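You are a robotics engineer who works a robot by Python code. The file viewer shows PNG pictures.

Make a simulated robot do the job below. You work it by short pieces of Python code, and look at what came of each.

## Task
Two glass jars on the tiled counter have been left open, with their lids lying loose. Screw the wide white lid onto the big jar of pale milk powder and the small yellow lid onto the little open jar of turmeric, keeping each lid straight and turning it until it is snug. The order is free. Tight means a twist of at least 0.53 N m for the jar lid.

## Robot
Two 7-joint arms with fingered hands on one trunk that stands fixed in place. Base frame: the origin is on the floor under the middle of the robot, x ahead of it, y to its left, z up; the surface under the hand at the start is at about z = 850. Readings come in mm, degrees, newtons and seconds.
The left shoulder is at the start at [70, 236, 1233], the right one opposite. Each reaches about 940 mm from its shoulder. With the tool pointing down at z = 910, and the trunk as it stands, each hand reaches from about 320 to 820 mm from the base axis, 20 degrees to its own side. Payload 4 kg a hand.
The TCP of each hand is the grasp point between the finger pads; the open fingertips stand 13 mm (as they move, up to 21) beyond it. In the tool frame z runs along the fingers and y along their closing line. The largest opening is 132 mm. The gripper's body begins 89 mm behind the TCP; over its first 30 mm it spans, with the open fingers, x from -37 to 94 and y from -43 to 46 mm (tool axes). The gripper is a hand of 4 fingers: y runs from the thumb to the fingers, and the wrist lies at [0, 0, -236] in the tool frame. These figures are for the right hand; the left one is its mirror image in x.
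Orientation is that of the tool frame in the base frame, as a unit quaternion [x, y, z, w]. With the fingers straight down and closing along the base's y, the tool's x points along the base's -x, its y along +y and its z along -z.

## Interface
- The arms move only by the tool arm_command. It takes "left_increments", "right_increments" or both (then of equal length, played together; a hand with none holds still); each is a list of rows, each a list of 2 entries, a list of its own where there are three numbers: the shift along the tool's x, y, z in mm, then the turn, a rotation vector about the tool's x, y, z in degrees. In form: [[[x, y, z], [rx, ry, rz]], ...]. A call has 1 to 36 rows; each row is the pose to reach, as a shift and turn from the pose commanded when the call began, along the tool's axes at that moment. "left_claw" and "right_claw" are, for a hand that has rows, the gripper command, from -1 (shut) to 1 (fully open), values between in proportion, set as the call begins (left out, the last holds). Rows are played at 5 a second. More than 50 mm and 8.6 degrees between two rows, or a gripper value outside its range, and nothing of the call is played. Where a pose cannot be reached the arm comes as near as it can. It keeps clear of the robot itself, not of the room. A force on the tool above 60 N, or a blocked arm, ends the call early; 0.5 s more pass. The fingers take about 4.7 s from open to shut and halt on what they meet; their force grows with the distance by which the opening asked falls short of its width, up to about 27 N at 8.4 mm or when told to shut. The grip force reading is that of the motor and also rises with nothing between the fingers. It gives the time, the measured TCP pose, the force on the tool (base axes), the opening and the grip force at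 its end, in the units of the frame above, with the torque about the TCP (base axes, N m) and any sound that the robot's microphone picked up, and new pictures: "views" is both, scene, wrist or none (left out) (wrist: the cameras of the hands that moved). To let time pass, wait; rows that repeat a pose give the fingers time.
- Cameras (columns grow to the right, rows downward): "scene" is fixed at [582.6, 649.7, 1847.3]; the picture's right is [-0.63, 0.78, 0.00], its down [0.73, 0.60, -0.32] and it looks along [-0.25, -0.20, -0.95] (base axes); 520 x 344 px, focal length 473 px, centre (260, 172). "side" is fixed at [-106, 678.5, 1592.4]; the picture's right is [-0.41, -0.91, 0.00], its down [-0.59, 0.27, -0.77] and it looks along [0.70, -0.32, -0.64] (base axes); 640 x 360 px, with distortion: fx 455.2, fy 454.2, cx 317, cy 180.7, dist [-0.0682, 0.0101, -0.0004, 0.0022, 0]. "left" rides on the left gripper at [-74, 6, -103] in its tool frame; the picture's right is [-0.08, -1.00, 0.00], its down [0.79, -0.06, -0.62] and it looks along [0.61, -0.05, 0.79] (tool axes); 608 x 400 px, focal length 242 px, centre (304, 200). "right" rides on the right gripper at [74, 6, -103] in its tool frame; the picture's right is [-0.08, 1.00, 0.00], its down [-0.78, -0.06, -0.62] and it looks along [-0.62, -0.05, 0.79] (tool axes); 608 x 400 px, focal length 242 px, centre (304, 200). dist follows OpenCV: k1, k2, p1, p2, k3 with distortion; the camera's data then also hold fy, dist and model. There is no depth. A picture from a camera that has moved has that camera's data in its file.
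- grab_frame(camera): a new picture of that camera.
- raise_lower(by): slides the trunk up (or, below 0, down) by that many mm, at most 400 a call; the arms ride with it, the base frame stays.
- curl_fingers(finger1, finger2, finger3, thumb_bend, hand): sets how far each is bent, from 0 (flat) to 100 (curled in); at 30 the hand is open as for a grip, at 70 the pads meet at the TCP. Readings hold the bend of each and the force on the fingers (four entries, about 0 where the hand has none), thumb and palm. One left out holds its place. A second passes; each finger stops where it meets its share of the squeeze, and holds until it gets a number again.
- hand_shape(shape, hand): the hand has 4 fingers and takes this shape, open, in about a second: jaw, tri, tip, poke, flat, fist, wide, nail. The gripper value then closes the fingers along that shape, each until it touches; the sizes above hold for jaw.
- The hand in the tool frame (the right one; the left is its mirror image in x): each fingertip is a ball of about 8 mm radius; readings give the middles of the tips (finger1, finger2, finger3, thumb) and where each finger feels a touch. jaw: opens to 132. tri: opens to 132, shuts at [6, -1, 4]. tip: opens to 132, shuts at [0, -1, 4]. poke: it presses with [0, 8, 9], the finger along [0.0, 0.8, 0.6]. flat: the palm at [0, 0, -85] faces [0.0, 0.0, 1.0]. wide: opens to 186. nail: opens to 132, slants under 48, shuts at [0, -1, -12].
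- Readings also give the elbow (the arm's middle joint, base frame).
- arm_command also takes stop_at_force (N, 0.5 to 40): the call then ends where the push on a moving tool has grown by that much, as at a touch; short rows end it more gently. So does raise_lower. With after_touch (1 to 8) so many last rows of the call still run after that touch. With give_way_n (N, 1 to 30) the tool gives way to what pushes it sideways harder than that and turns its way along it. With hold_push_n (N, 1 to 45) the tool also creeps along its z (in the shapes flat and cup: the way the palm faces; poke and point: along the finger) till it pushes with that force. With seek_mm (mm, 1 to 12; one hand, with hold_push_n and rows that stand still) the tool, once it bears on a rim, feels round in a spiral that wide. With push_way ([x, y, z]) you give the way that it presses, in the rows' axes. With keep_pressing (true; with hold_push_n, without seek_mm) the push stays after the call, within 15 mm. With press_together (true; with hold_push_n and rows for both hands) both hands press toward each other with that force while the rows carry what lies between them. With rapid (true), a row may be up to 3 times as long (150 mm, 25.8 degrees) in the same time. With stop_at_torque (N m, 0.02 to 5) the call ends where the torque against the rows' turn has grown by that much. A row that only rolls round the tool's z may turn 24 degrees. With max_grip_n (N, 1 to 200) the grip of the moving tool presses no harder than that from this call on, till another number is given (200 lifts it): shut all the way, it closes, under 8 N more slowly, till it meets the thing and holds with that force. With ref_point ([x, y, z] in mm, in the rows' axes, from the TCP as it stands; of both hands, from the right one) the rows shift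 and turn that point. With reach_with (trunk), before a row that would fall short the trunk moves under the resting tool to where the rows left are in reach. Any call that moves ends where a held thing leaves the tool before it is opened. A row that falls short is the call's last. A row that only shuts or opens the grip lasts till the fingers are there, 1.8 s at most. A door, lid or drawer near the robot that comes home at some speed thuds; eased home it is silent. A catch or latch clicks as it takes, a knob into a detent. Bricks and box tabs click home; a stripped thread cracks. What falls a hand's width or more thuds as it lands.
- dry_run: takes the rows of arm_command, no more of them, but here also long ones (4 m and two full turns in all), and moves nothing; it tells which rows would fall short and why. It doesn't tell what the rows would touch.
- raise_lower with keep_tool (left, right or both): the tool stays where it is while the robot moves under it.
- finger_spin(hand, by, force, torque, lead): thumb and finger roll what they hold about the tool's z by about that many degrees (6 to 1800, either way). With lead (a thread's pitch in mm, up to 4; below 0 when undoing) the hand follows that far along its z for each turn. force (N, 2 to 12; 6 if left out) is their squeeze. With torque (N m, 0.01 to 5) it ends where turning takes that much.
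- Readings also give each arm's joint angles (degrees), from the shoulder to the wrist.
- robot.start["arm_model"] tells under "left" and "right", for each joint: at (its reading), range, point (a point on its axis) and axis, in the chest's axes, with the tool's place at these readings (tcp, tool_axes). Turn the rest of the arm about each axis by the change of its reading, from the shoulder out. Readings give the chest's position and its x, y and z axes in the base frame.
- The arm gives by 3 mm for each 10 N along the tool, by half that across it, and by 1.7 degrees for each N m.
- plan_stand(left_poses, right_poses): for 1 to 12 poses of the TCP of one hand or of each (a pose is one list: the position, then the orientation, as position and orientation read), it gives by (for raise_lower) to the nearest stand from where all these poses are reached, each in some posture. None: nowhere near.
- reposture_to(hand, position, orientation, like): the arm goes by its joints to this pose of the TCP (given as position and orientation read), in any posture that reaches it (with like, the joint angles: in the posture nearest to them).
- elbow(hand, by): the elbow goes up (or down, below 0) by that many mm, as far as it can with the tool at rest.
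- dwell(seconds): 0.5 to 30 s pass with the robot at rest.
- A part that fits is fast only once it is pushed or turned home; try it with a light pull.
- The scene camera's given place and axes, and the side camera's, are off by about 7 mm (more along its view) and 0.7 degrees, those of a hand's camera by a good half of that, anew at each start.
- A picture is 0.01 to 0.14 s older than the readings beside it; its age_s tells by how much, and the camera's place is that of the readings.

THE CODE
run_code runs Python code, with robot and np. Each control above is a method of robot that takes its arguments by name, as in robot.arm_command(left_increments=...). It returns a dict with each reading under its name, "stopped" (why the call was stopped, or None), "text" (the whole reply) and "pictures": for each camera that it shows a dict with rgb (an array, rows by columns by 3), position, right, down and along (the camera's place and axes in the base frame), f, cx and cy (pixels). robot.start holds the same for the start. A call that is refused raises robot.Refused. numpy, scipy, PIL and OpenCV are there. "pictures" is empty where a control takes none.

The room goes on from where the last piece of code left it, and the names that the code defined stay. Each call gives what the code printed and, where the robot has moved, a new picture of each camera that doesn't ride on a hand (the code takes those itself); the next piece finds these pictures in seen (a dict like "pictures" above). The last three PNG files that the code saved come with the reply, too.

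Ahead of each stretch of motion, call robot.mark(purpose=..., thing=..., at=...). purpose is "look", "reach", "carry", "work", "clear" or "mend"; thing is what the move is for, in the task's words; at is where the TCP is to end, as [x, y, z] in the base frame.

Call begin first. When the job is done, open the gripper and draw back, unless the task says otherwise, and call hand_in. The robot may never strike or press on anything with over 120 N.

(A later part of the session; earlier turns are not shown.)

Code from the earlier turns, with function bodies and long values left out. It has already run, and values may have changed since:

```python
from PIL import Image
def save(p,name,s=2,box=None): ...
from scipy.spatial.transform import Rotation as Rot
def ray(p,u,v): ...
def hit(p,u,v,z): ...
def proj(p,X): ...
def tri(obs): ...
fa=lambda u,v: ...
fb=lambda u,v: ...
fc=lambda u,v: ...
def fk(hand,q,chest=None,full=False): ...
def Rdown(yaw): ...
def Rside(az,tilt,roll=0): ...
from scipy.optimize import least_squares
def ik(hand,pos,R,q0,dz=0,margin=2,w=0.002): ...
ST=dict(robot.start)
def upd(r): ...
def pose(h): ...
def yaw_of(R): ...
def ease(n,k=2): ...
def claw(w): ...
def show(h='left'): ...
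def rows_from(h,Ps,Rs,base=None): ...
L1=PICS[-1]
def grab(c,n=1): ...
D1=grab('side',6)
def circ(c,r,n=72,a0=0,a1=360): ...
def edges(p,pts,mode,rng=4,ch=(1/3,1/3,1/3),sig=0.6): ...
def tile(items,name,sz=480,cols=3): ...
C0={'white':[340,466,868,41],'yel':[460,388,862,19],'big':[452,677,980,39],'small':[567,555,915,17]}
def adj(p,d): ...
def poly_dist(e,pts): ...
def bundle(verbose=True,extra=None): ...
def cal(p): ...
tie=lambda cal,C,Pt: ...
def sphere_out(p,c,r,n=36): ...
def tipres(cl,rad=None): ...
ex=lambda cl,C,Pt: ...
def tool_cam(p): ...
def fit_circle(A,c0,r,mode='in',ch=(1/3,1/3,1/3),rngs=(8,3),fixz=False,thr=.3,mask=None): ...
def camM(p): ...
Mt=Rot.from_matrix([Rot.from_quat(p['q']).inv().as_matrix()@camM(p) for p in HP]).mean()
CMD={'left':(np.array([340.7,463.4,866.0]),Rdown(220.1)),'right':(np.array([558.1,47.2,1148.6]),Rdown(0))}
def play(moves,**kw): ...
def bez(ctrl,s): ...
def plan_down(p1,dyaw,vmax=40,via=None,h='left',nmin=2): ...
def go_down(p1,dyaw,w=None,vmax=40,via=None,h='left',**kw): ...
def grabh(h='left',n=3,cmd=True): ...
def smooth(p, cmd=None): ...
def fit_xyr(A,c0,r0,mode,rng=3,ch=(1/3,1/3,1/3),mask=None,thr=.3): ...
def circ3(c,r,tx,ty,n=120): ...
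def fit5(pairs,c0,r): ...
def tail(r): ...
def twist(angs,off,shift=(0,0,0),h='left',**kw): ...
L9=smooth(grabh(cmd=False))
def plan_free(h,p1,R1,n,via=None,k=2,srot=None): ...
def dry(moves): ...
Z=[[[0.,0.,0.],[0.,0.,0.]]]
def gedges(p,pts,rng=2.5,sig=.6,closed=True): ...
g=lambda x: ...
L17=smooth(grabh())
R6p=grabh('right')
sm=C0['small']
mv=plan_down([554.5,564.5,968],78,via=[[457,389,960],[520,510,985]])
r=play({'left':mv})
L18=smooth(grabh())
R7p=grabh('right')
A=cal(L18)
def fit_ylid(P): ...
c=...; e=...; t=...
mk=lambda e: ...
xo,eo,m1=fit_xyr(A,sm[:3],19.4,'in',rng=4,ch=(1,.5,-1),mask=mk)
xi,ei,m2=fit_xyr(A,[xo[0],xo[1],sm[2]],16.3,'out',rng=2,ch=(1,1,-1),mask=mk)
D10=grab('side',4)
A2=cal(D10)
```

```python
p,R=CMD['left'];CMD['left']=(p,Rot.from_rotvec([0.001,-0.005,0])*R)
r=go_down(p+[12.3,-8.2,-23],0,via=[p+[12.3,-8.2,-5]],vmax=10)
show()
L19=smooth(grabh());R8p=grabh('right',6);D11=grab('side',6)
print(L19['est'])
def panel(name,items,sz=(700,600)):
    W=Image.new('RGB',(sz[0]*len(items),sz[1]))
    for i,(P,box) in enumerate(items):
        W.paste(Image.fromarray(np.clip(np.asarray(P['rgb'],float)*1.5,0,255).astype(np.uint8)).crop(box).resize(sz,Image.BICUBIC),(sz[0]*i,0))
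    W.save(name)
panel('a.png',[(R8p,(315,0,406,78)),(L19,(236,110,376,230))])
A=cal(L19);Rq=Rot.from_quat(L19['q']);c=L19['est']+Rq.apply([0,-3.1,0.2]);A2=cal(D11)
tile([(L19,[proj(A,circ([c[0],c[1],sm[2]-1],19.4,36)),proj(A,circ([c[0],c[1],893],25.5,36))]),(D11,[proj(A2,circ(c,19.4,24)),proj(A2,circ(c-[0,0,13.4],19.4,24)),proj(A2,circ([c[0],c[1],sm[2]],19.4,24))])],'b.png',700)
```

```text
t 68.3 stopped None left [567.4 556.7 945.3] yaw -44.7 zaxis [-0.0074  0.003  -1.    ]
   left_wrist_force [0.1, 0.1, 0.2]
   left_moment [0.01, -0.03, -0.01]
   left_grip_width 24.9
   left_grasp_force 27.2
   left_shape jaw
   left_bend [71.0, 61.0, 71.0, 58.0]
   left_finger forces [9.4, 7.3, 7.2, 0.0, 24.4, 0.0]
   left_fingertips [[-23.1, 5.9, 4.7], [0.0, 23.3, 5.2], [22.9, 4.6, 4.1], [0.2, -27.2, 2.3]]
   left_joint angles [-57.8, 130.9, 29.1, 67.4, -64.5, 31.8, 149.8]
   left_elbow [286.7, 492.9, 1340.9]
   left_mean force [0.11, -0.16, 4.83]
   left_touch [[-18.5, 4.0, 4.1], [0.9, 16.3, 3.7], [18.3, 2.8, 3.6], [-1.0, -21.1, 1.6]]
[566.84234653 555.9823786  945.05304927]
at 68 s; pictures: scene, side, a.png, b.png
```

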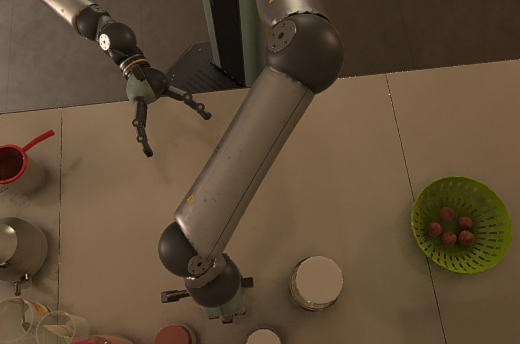

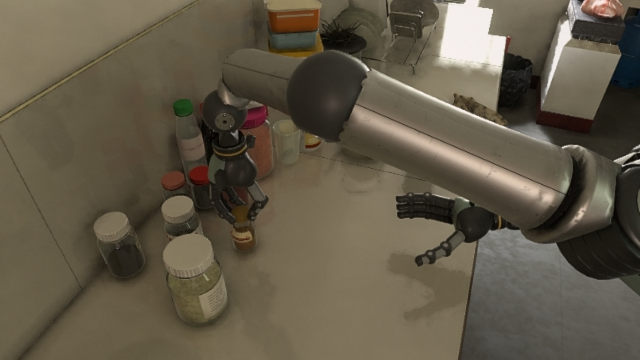

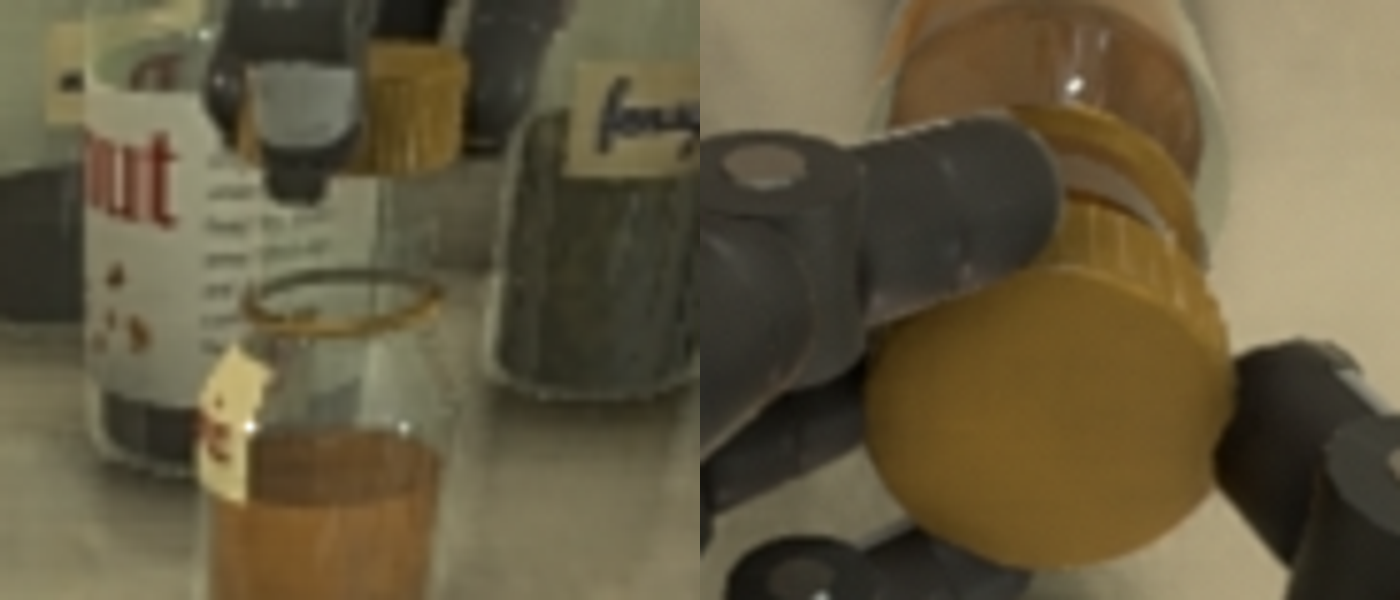

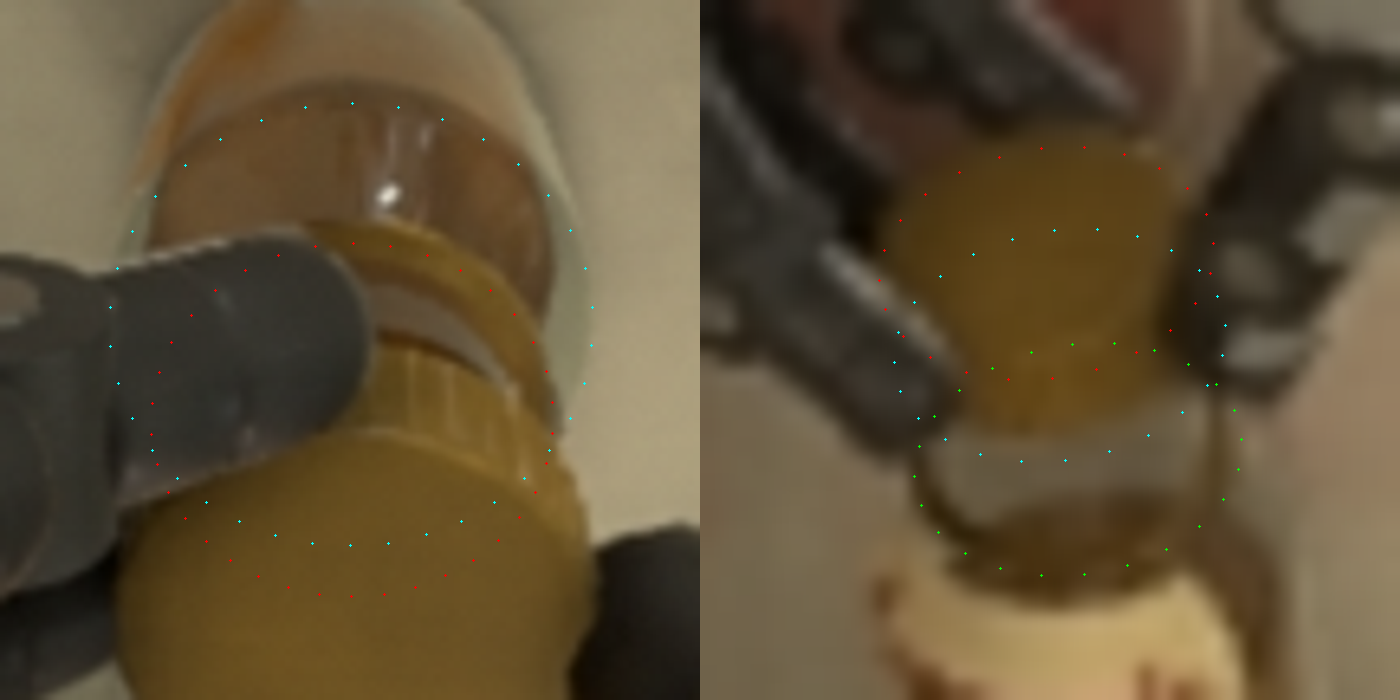

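```python
k=91/700
a=ray(R8p,315+352.5*k,110*k)[1];b_=ray(R8p,315+343.5*k,302*k)[1]
dist=np.linalg.norm(np.array(sm[:2])-R8p['position'][:2])
print('lid left of ring by',dist*(np.arctan2(a[1],a[0])-np.arctan2(b_[1],b_[0])))
p,R=CMD['left'];sh=np.array([1.2,-1.0,0])
robot.mark(purpose='work',thing='small yellow lid',at=[568,555,931])
R2=Rot.from_rotvec([0,-0.003,0])*R
r=play({'left':([p+sh]*8,[R2]*8)},hold_push_n=6)
show();tail(r)
L20=smooth(grabh(cmd=False));R9p=grabh('right',6);print(L20['est'])
panel('a.png',[(R9p,(308,5,413,95)),(L20,(236,110,376,230))])
```

```text
lid left of ring by 1.1091645199457993
t 70.1 stopped None left [568.6 554.9 936.9] yaw -44.9 zaxis [ 0.0052  0.0022 -1.    ]
   left_wrist_force [-0.1, 0.0, 5.3]
   left_moment [0.1, -0.03, -0.02]
   left_grip_width 25.1
   left_grasp_force 27.0
   left_shape jaw
   left_bend [71.0, 62.0, 72.0, 58.0]
   left_finger forces [10.2, 8.8, 8.6, 0.0, 26.0, 0.1]
   left_fingertips [[-23.1, 5.9, 4.7], [0.7, 21.8, 3.9], [22.9, 4.6, 4.1], [0.6, -27.0, 3.0]]
   left_joint angles [-58.7, 130.4, 29.6, 67.9, -63.2, 30.8, 150.5]
   left_elbow [287.1, 490.2, 1334.1]
   left_mean force [0.53, -0.04, 3.39]
   left_touch [[-17.6, 4.5, 3.6], [1.5, 16.5, 3.6], [18.2, 3.1, 3.7], [-1.9, -20.4, 1.8]]
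chest axes: [[1.0, -0.0001, -0.0028], [0.0001, 1.0, -0.0011], [0.0028, 0.0011, 1.0]]
[569.16983637 554.02042032 937.10411483]
at 70 s; pictures: scene, side, a.png
```

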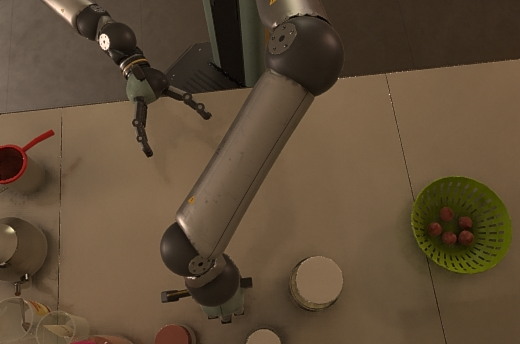

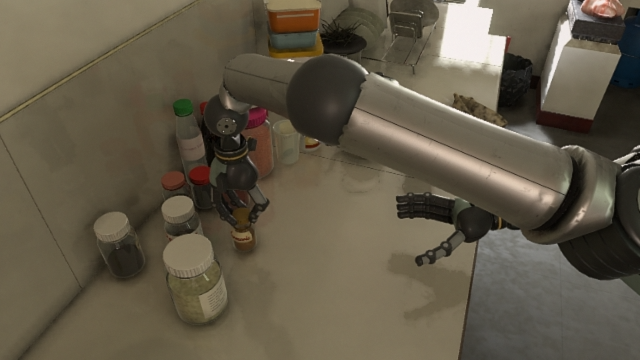

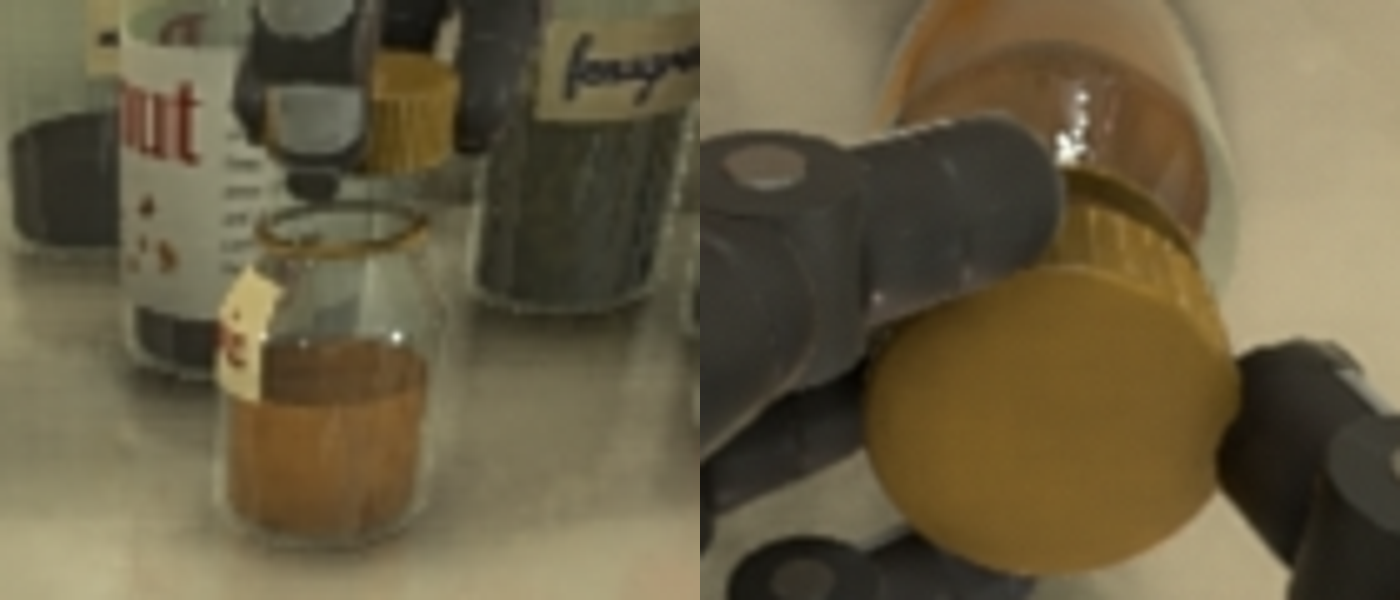

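```python
k=105/700
a=ray(R9p,308+363*k,5+125*k)[1];b_=ray(R9p,308+344*k,5+230*k)[1]
print('lid left of ring by',dist*(np.arctan2(a[1],a[0])-np.arctan2(b_[1],b_[0])))
items=[]
for P in (L18,L19,L20):
    A=cal(P);Rq=Rot.from_quat(P['q']);c=P['est']+Rq.apply([0,-3.3,0])
    # base outline of the jar
    x=np.array([565.5,553.7,24.])
    for rng in (3,1.5):
        e,st=gedges(P,proj(A,circ([x[0],x[1],882],x[2],40,315-75,315+75)),rng)
        g=lambda v:np.r_[poly_dist(e,proj(A,circ([v[0],v[1],882],v[2],240))),(v[2]-23.3)*2]
        x=least_squares(g,x,loss='soft_l1',f_scale=.4).x
    print('powder',x.round(1),'lid',c.round(1),(x[:2]-c[:2]).round(1))
    items.append((P,[e,proj(A,circ([c[0],c[1],882],23.3,36)),proj(A,circ([c[0],c[1],911],19.4,36))]))
tile(items,'a.png',520)
save(np.clip(np.abs(R9p['rgb']-R8p['rgb'])*5,0,255),'b.png',7,(308,5,413,95))
```

```text
lid left of ring by -2.26904532253029
powder [565.9 554.3  23.8] lid [552.9 561.7 968.2] [13.1 -7.4]
powder [565.5 553.5  23.6] lid [564.5 553.6 945.1] [ 1.  -0.1]
powder [565.8 553.2  23.2] lid [566.8 551.7 937.1] [-1.1  1.6]
at 70 s; pictures: a.png, b.png
```

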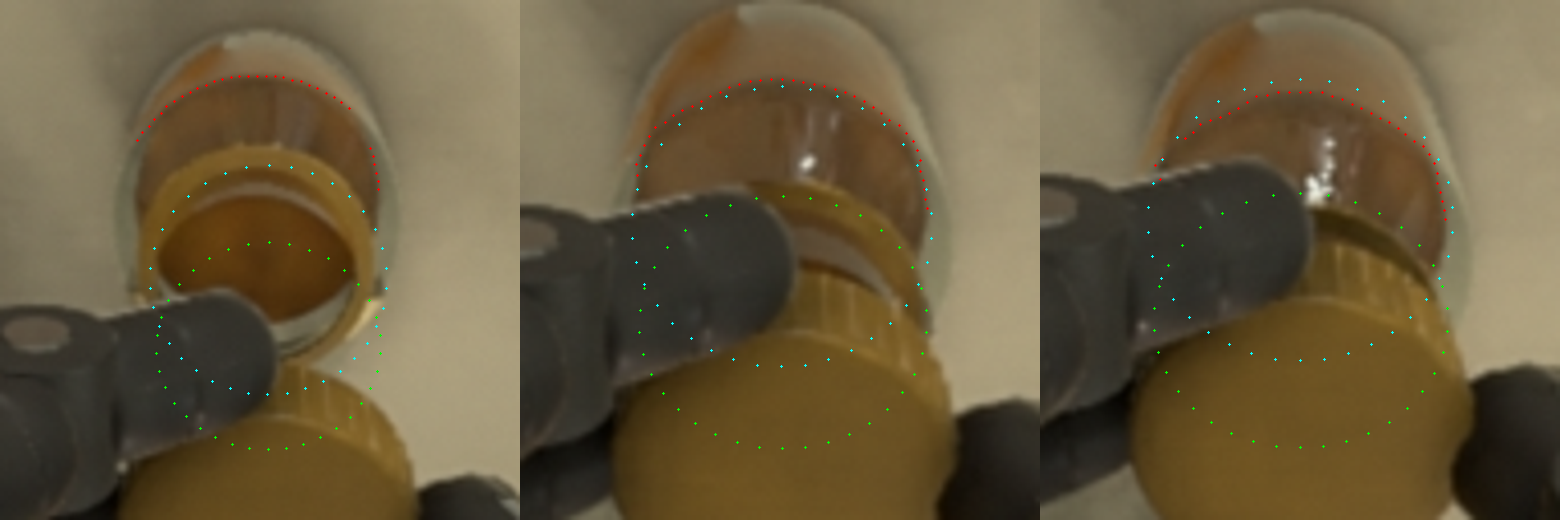

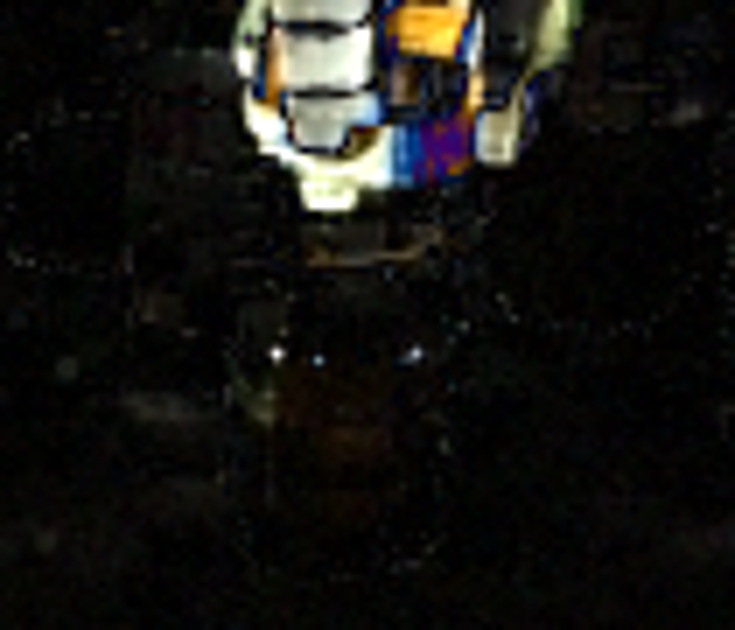

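```python
rows=[[[x,0.15*x,0.],[0.,0.,0.]] for x in (0.7,1.4,2.1,2.1,2.1,2.1,2.1)]
r=upd(robot.arm_command(left_increments=rows,hold_push_n=3))
show();tail(r)
L21=smooth(grabh(cmd=False));R10p=grabh('right',6);print(L21['est'])
panel('a.png',[(R10p,(308,5,413,95)),(L21,(236,110,376,230))])
```

```text
t 71.7 stopped None left [566.9 555.2 938.5] yaw -44.9 zaxis [ 0.0052  0.0022 -1.    ]
   left_wrist_force [1.1, 1.0, 3.0]
   left_moment [0.02, 0.01, -0.02]
   left_grip_width 24.7
   left_grasp_force 27.4
   left_shape jaw
   left_bend [71.0, 62.0, 71.0, 58.0]
   left_finger forces [10.3, 9.3, 7.4, 0.0, 25.2, 0.1]
   left_fingertips [[-23.1, 6.6, 4.1], [0.7, 21.8, 3.9], [22.9, 4.6, 4.1], [0.3, -27.0, 1.9]]
   left_joint angles [-58.4, 130.2, 29.4, 68.0, -63.3, 30.8, 150.3]
   left_elbow [285.5, 492.3, 1336.0]
   left_mean force [0.68, -0.51, 3.42]
   left_touch [[-17.6, 3.8, 3.7], [1.5, 17.7, 4.1], [17.9, 2.8, 4.2], [-1.2, -20.5, 1.9]]
chest axes: [[1.0, 0.0, -0.003], [0.0, 1.0, -0.0014], [0.003, 0.0014, 1.0]]
[567.55690293 555.14929128 938.39963388]
at 72 s; pictures: scene, side, a.png
```

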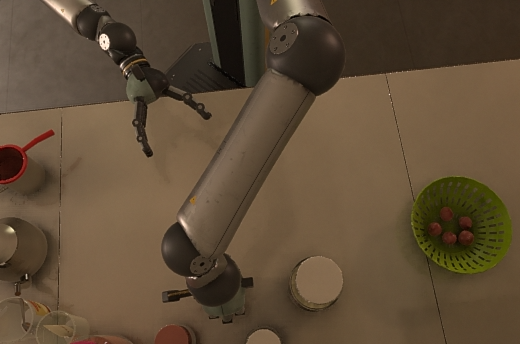

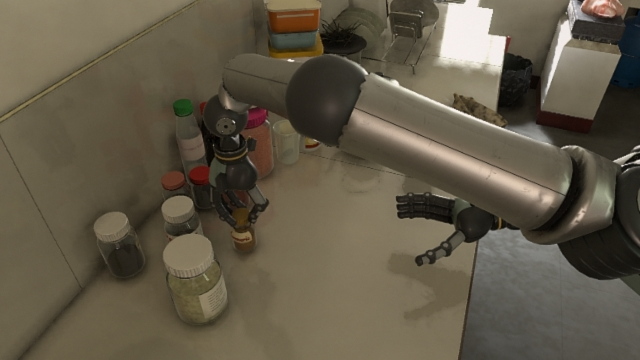

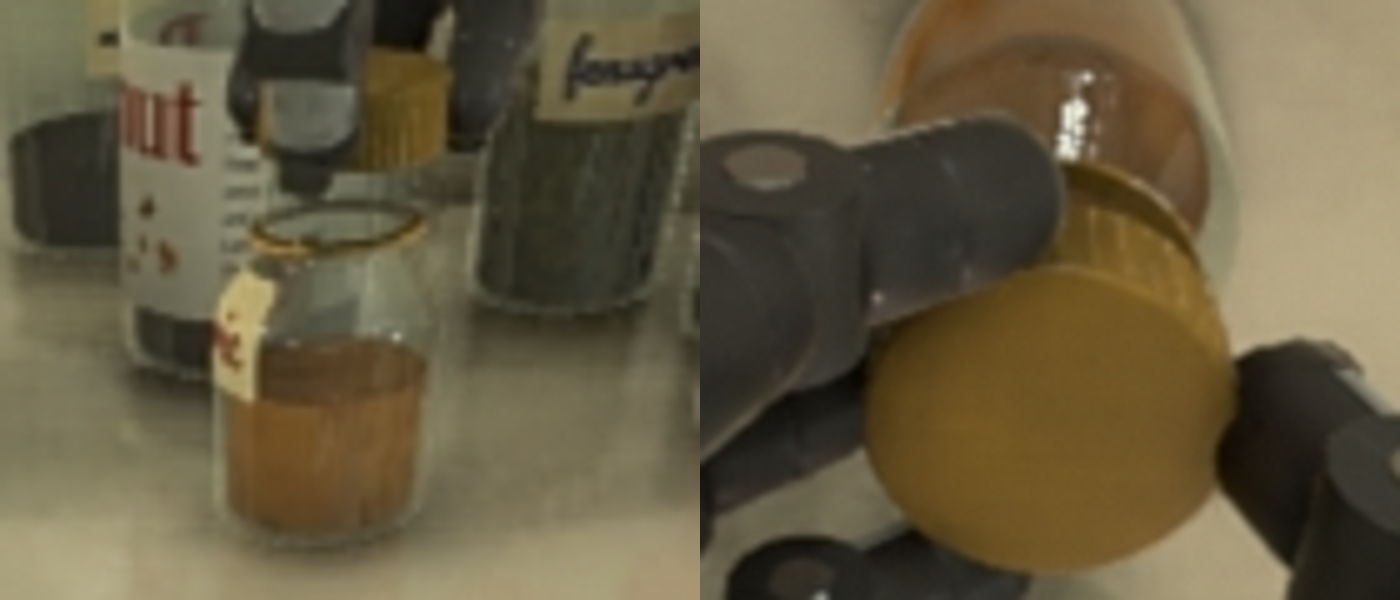

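```python
robot.mark(purpose='mend',thing='small yellow lid',at=[567,555,941])
r=upd(robot.arm_command(left_increments=[[[0.,0.,-3.5],[0.,0.,0.]]]))
print(ST['left_position'],ST['left_wrist_force'],ST['left_moment'],pose('left')[1].as_matrix()[:,2])
def centring():
    P=smooth(grabh(cmd=False));Q=grabh('right',6)
    A=cal(P);Rq=Rot.from_quat(P['q']);c=P['est']+Rq.apply([0,-3.3,0]);x=np.array([565.5,553.7,23.3]);yw=yaw_of(Rq)
    for rng in (3,1.5):
        e,st=gedges(P,proj(A,circ([x[0],x[1],882],x[2],40,yw-75,yw+75)),rng)
        g=lambda v:np.r_[poly_dist(e,proj(A,circ([v[0],v[1],882],v[2],240))),(v[2]-23.4)*4]
        x=least_squares(g,x,loss='soft_l1',f_scale=.4).x
    print('est',P['est'].round(1),'powder',x.round(1),'offset base',(x[:2]-c[:2]).round(1),'tool',Rq.inv().apply(np.r_[x[:2]-c[:2],0]).round(1))
    panel('a.png',[(Q,(308,5,413,95)),(P,(236,110,376,230))]);return P,Q
L22,R11p=centring()
```

```text
[565.1, 556.8, 941.1] [-1.5, 0.3, -0.5] [-0.03, -0.02, 0.01] [ 0.  0. -1.]
est [566.  555.8 941.5] powder [564.1 553.2  23.5] offset base [ 0.5 -0.3] tool [-0.5  0.1  0. ]
at 72 s; pictures: scene, side, a.png
```

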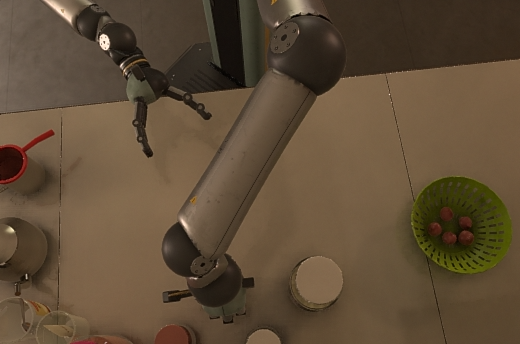

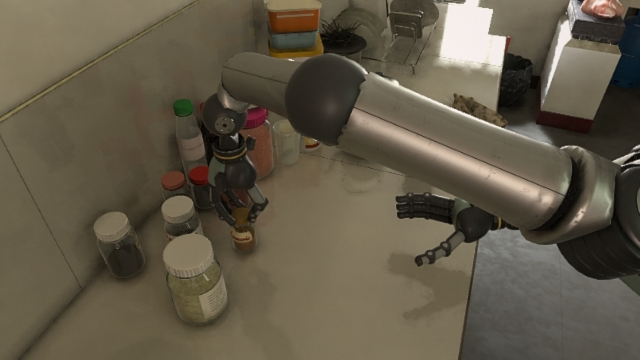

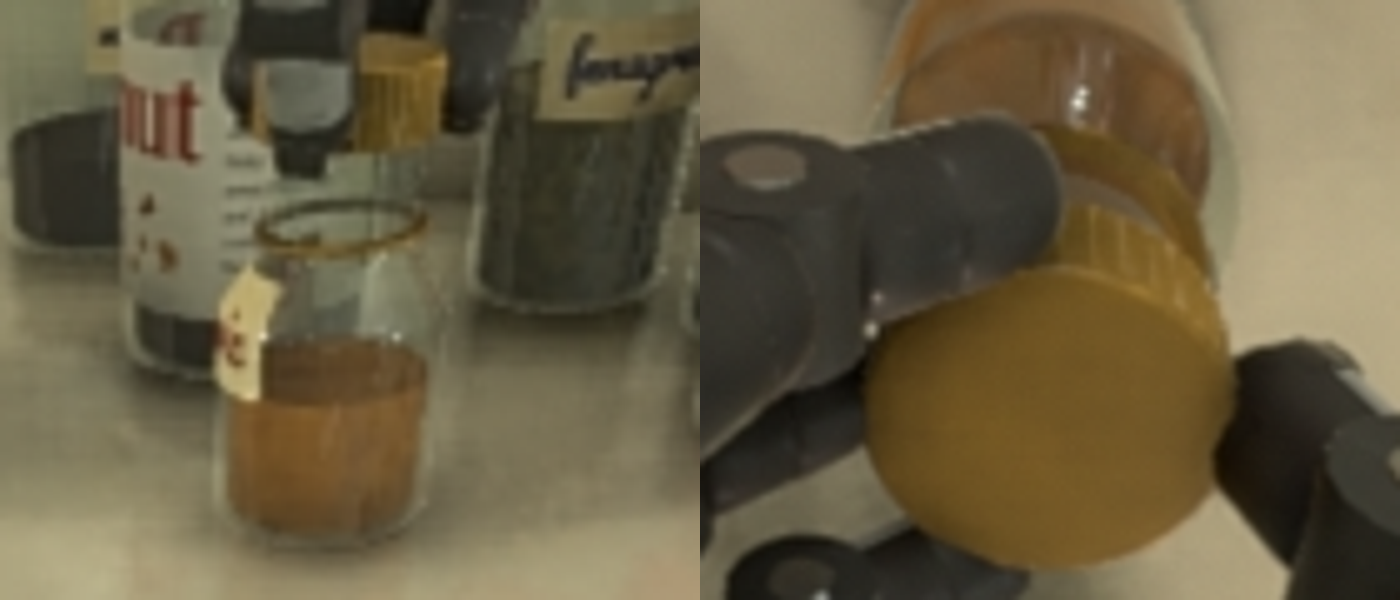

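```python
robot.mark(purpose='work',thing='small yellow lid',at=[566,556,931])
r=upd(robot.arm_command(left_increments=Z*8,hold_push_n=6))
show();tail(r)
L23,R12p=centring()
```

```text
t 74.1 stopped None left [565.6 556.6 931.1] yaw -44.7 zaxis [ 0.0026  0.0011 -1.    ]
   left_wrist_force [-2.3, -0.2, 6.4]
   left_moment [0.04, -0.01, 0.0]
   left_grip_width 24.6
   left_grasp_force 26.8
   left_shape jaw
   left_bend [71.0, 62.0, 71.0, 58.0]
   left_finger forces [10.7, 8.4, 7.7, 0.1, 25.9, 0.1]
   left_fingertips [[-22.4, 5.7, 4.1], [0.7, 21.8, 3.9], [22.4, 5.3, 4.2], [0.3, -27.0, 1.9]]
   left_joint angles [-59.3, 130.0, 29.6, 67.9, -62.5, 30.6, 150.5]
   left_elbow [289.2, 491.8, 1327.6]
   left_mean force [-0.2, -0.22, 1.86]
   left_touch [[-18.6, 3.2, 4.1], [0.7, 16.7, 4.3], [18.2, 2.8, 4.0], [-0.9, -20.9, 2.2]]
chest axes: [[1.0, 0.0001, -0.0025], [-0.0001, 1.0, -0.0011], [0.0025, 0.0011, 1.0]]
est [565.7 555.7 931.1] powder [562.8 554.   24.2] offset base [-0.6  0.6] tool [ 0.9  0.  -0. ]
at 74 s; pictures: scene, side, a.png
```

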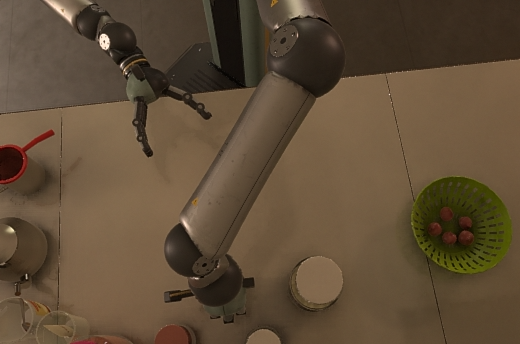

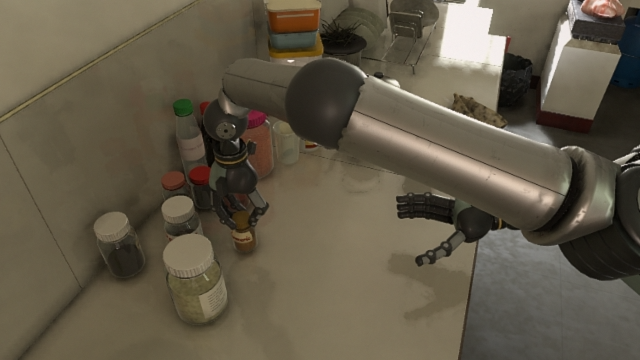

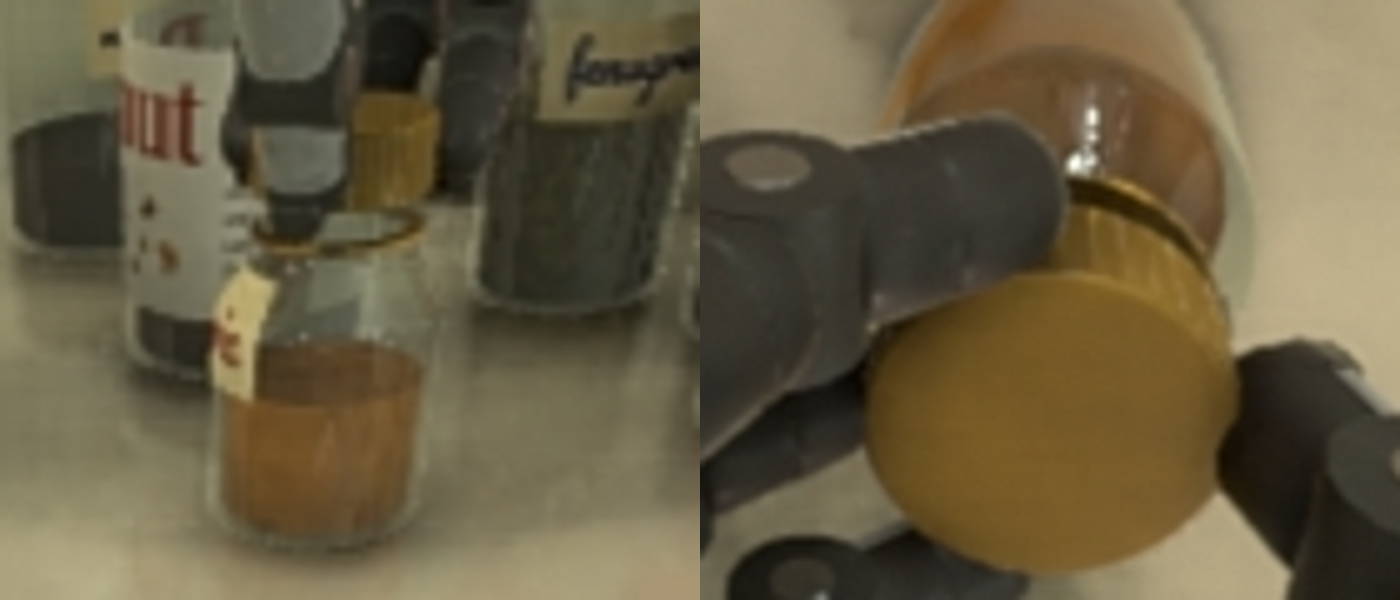

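```python
robot.mark(purpose='work',thing='small yellow lid',at=[564,554,929])
r=twist(ease(14,1)*105,(0,-2.3),shift=(-0.3,0,0),hold_push_n=14,stop_at_torque=0.25)
show();tail(r)
L24=smooth(grabh(cmd=False));R13p=grabh('right',6);D12=grab('side',4);print(L24['est'])
panel('a.png',[(R13p,(308,5,413,95)),(L24,(236,110,376,230))]);panel('b.png',[(D1,(210,195,280,255)),(D12,(210,195,280,255))])
```

```text
t 77.3 stopped None left [566.5 553.2 929.8] yaw -149.6 zaxis [ 0.0097  0.0026 -0.9999]
   left_wrist_force [0.0, 1.7, 14.8]
   left_moment [-0.06, 0.0, 0.03]
   left_grip_width 25.2
   left_grasp_force 27.0
   left_shape jaw
   left_bend [71.0, 62.0, 72.0, 58.0]
   left_finger forces [12.4, 9.0, 8.8, 0.1, 27.7, 0.1]
   left_fingertips [[-22.4, 5.7, 4.1], [0.7, 21.8, 3.9], [22.4, 5.3, 4.2], [0.7, -28.1, 2.9]]
   left_joint angles [-52.3, 139.1, 6.2, 74.2, -38.6, 39.8, 62.0]
   left_elbow [299.8, 460.1, 1371.6]
   left_mean force [-0.2, -0.22, 1.86]
   left_touch [[-19.2, 2.7, 3.6], [1.2, 17.0, 4.3], [18.2, 2.1, 4.0], [-1.4, -21.9, 2.2]]
chest axes: [[1.0, 0.0, -0.0017], [0.0, 1.0, -0.0005], [0.0017, 0.0005, 1.0]]
[567.0943318  552.80741178 928.88955283]
at 77 s; pictures: scene, side, a.png, b.png
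```

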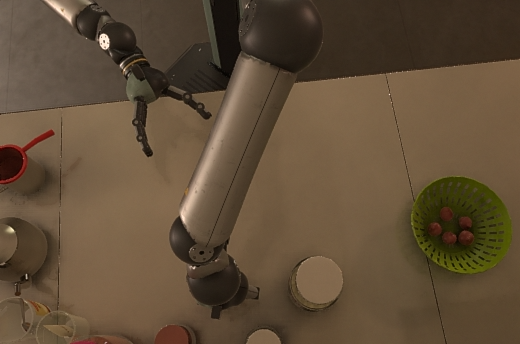

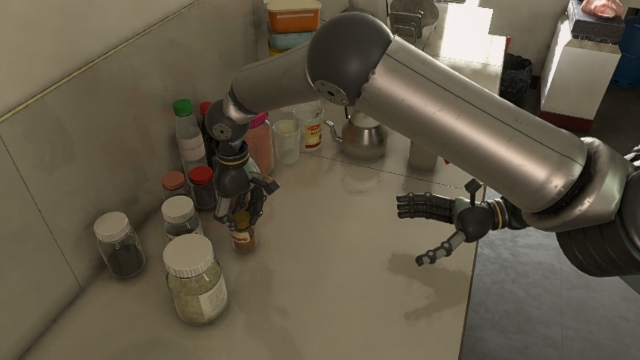

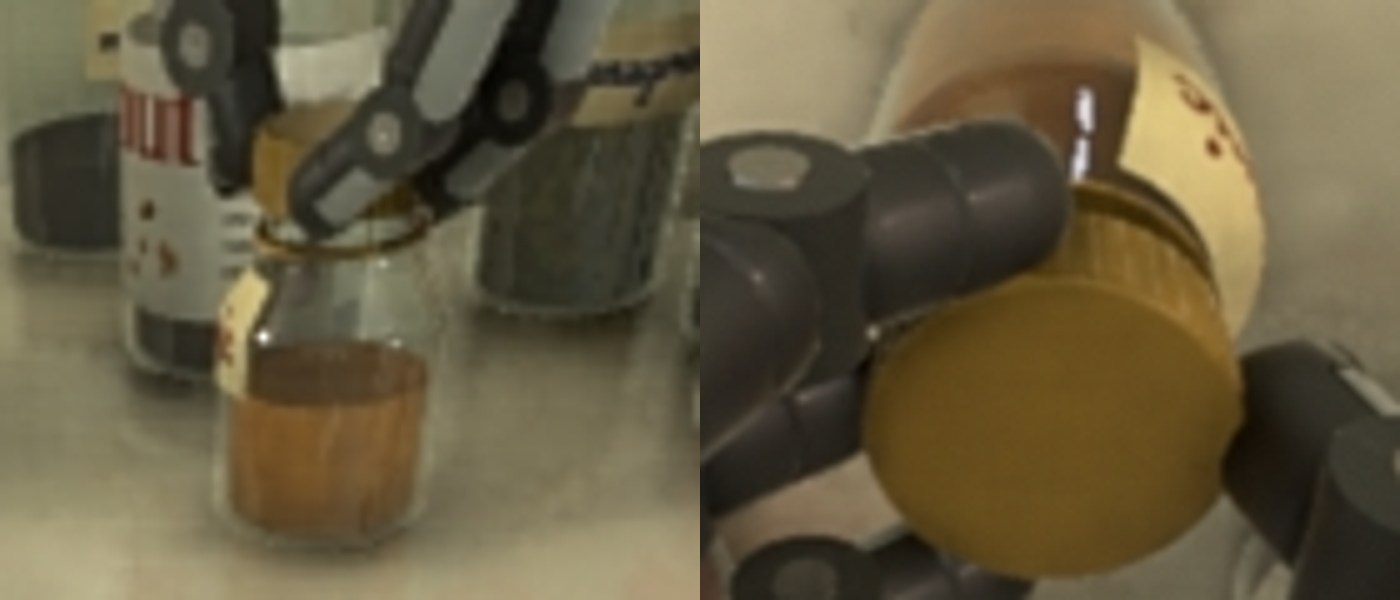

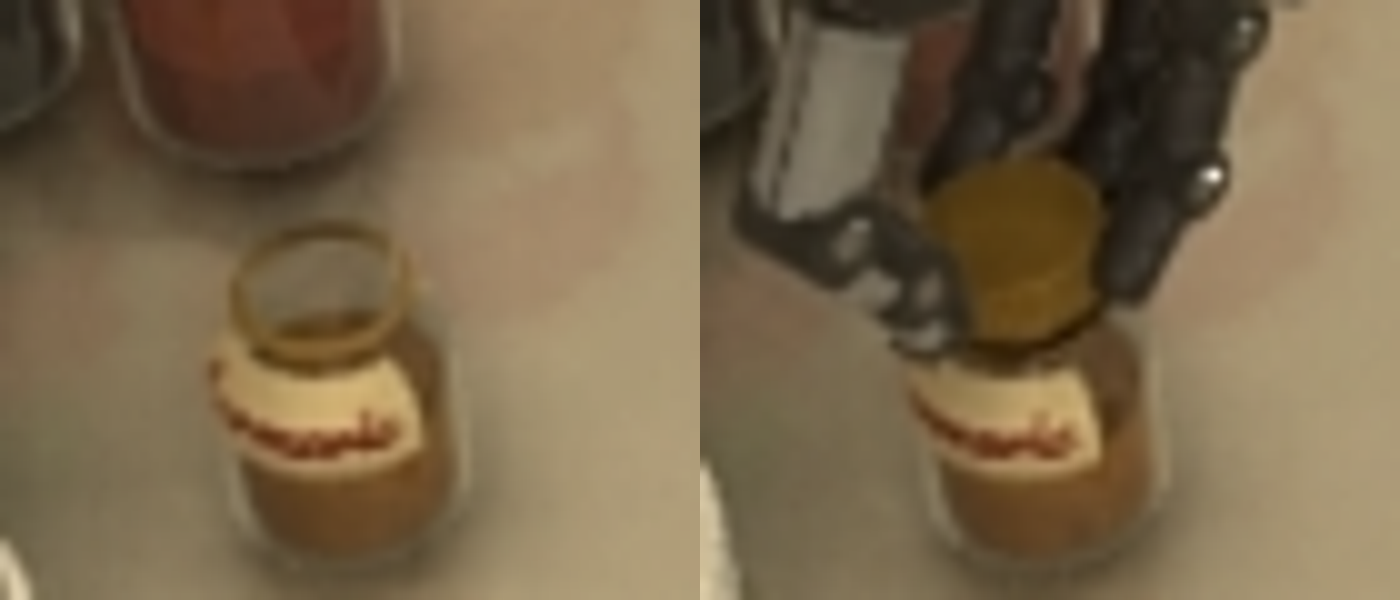

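```python
r=twist(ease(20,1)*156,(0,-2.5),shift=(-0.5,0.3,0),hold_push_n=14,stop_at_torque=0.13)
show();tail(r)
L25=smooth(grabh(cmd=False));R14p=grabh('right',6);D13=grab('side',4);print(L25['est'])
panel('a.png',[(R14p,(308,5,413,95)),(L25,(236,110,376,230))]);panel('b.png',[(D1,(210,195,280,255)),(D13,(210,195,280,255))])
```

```text
t 81.8 stopped None left [562.7 555.6 926.8] yaw 54.3 zaxis [ 0.0026  0.0036 -1.    ]
   left_wrist_force [1.0, -1.2, 13.4]
   left_moment [0.01, 0.04, 0.0]
   left_grip_width 24.7
   left_grasp_force 27.4
   left_shape jaw
   left_bend [71.0, 62.0, 72.0, 58.0]
   left_finger forces [12.6, 8.9, 9.3, 0.1, 27.8, 0.0]
   left_fingertips [[-22.4, 5.7, 4.1], [0.7, 21.8, 3.9], [23.7, 4.5, 5.8], [0.7, -28.1, 2.9]]
   left_joint angles [-51.2, 148.0, -11.3, 77.4, -14.1, 44.1, -78.1]
   left_elbow [319.2, 425.5, 1391.5]
   left_mean force [-0.2, -0.22, 1.86]
   left_touch [[-18.2, 3.3, 4.2], [1.3, 16.6, 4.1], [17.9, 3.2, 3.9], [-1.5, -21.7, 1.9]]
chest axes: [[1.0, -0.0001, -0.0019], [0.0001, 1.0, -0.0001], [0.0019, 0.0001, 1.0]]
[563.57477755 555.00614483 926.64626598]
at 82 s; pictures: scene, side, a.png, b.png
```

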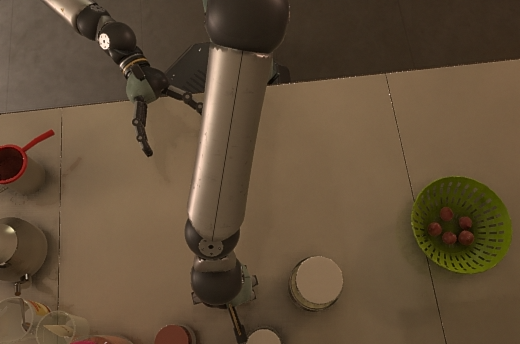

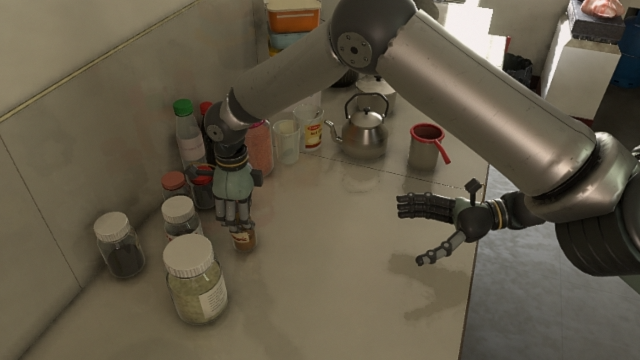

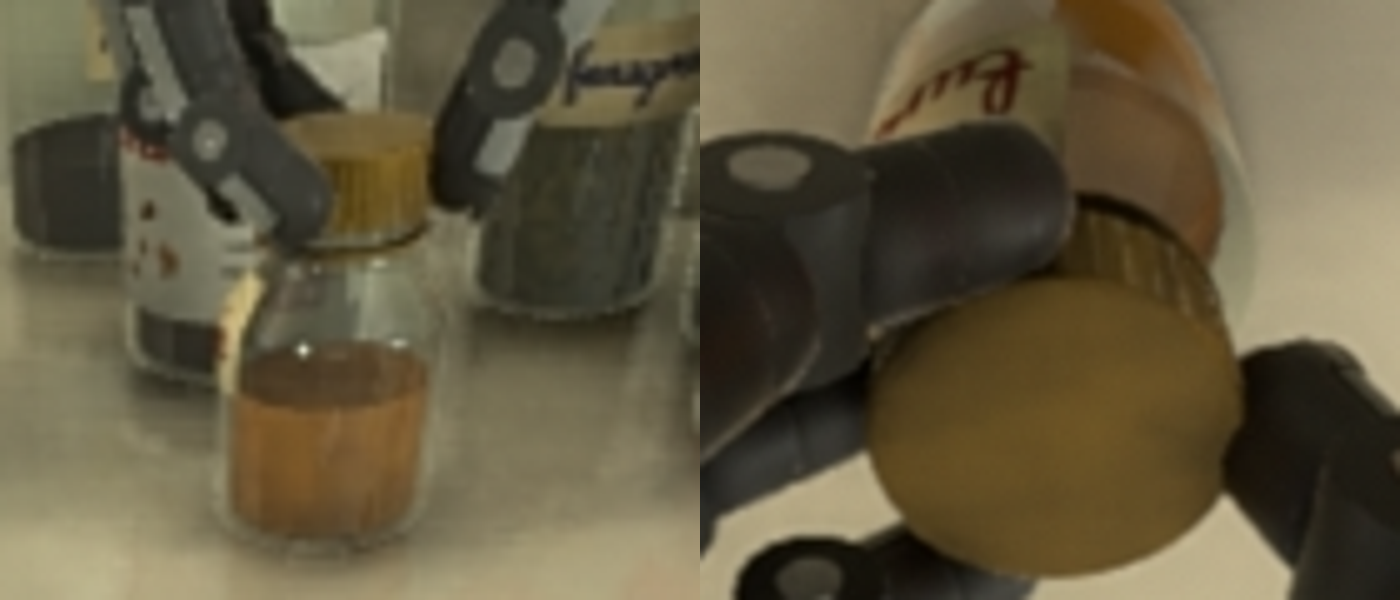

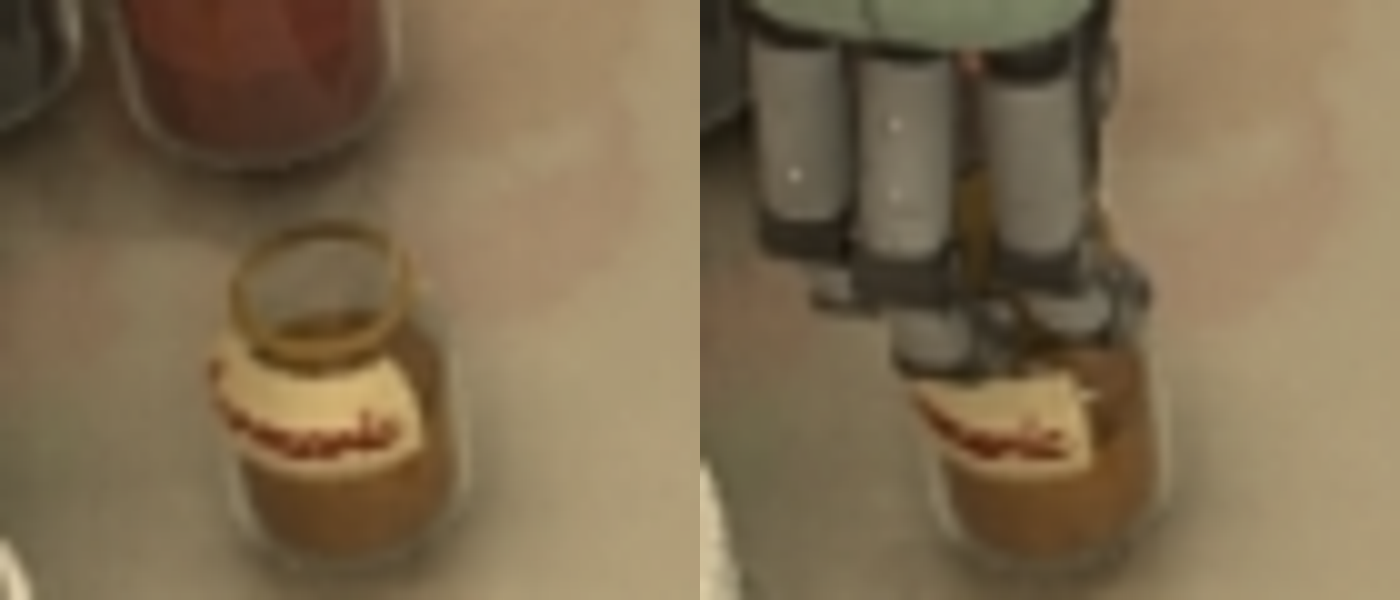

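```python
r=twist(np.arange(1,10)*6.0,(0,-2.5),hold_push_n=15,stop_at_torque=0.1)
show();tail(r)
L26=smooth(grabh(cmd=False));R15p=grabh('right',6);D14=grab('side',4);print(L26['est'])
panel('a.png',[(R15p,(308,5,413,95)),(L26,(236,110,376,230))]);panel('b.png',[(D1,(210,195,280,255)),(D14,(210,195,280,255))])
```

```text
t 84.8 stopped None left [564.7 559.5 926.8] yaw 0.5 zaxis [ 0.006  0.004 -1.   ]
   left_wrist_force [-0.9, 0.5, 14.9]
   left_moment [0.04, -0.03, 0.15]
   left_grip_width 25.6
   left_grasp_force 27.1
   left_shape jaw
   left_bend [71.0, 62.0, 72.0, 58.0]
   left_finger forces [12.0, 9.4, 9.9, 0.1, 25.7, 0.1]
   left_fingertips [[-22.4, 5.7, 4.1], [0.7, 21.8, 3.9], [22.8, 3.7, 3.5], [-0.3, -28.4, 2.2]]
   left_joint angles [-51.6, 147.9, -11.3, 76.6, -13.7, 44.4, -131.7]
   left_elbow [318.3, 424.9, 1390.6]
   left_mean force [-0.2, -0.22, 1.86]
   left_touch [[-18.3, 4.2, 4.1], [1.3, 17.0, 4.2], [18.1, 3.0, 3.4], [-0.9, -20.3, 1.7]]
chest axes: [[1.0, 0.0, -0.0018], [0.0, 1.0, -0.0002], [0.0018, 0.0002, 1.0]]
[565.62081875 558.97635245 926.45244645]
at 85 s; pictures: scene, side, a.png, b.png
```

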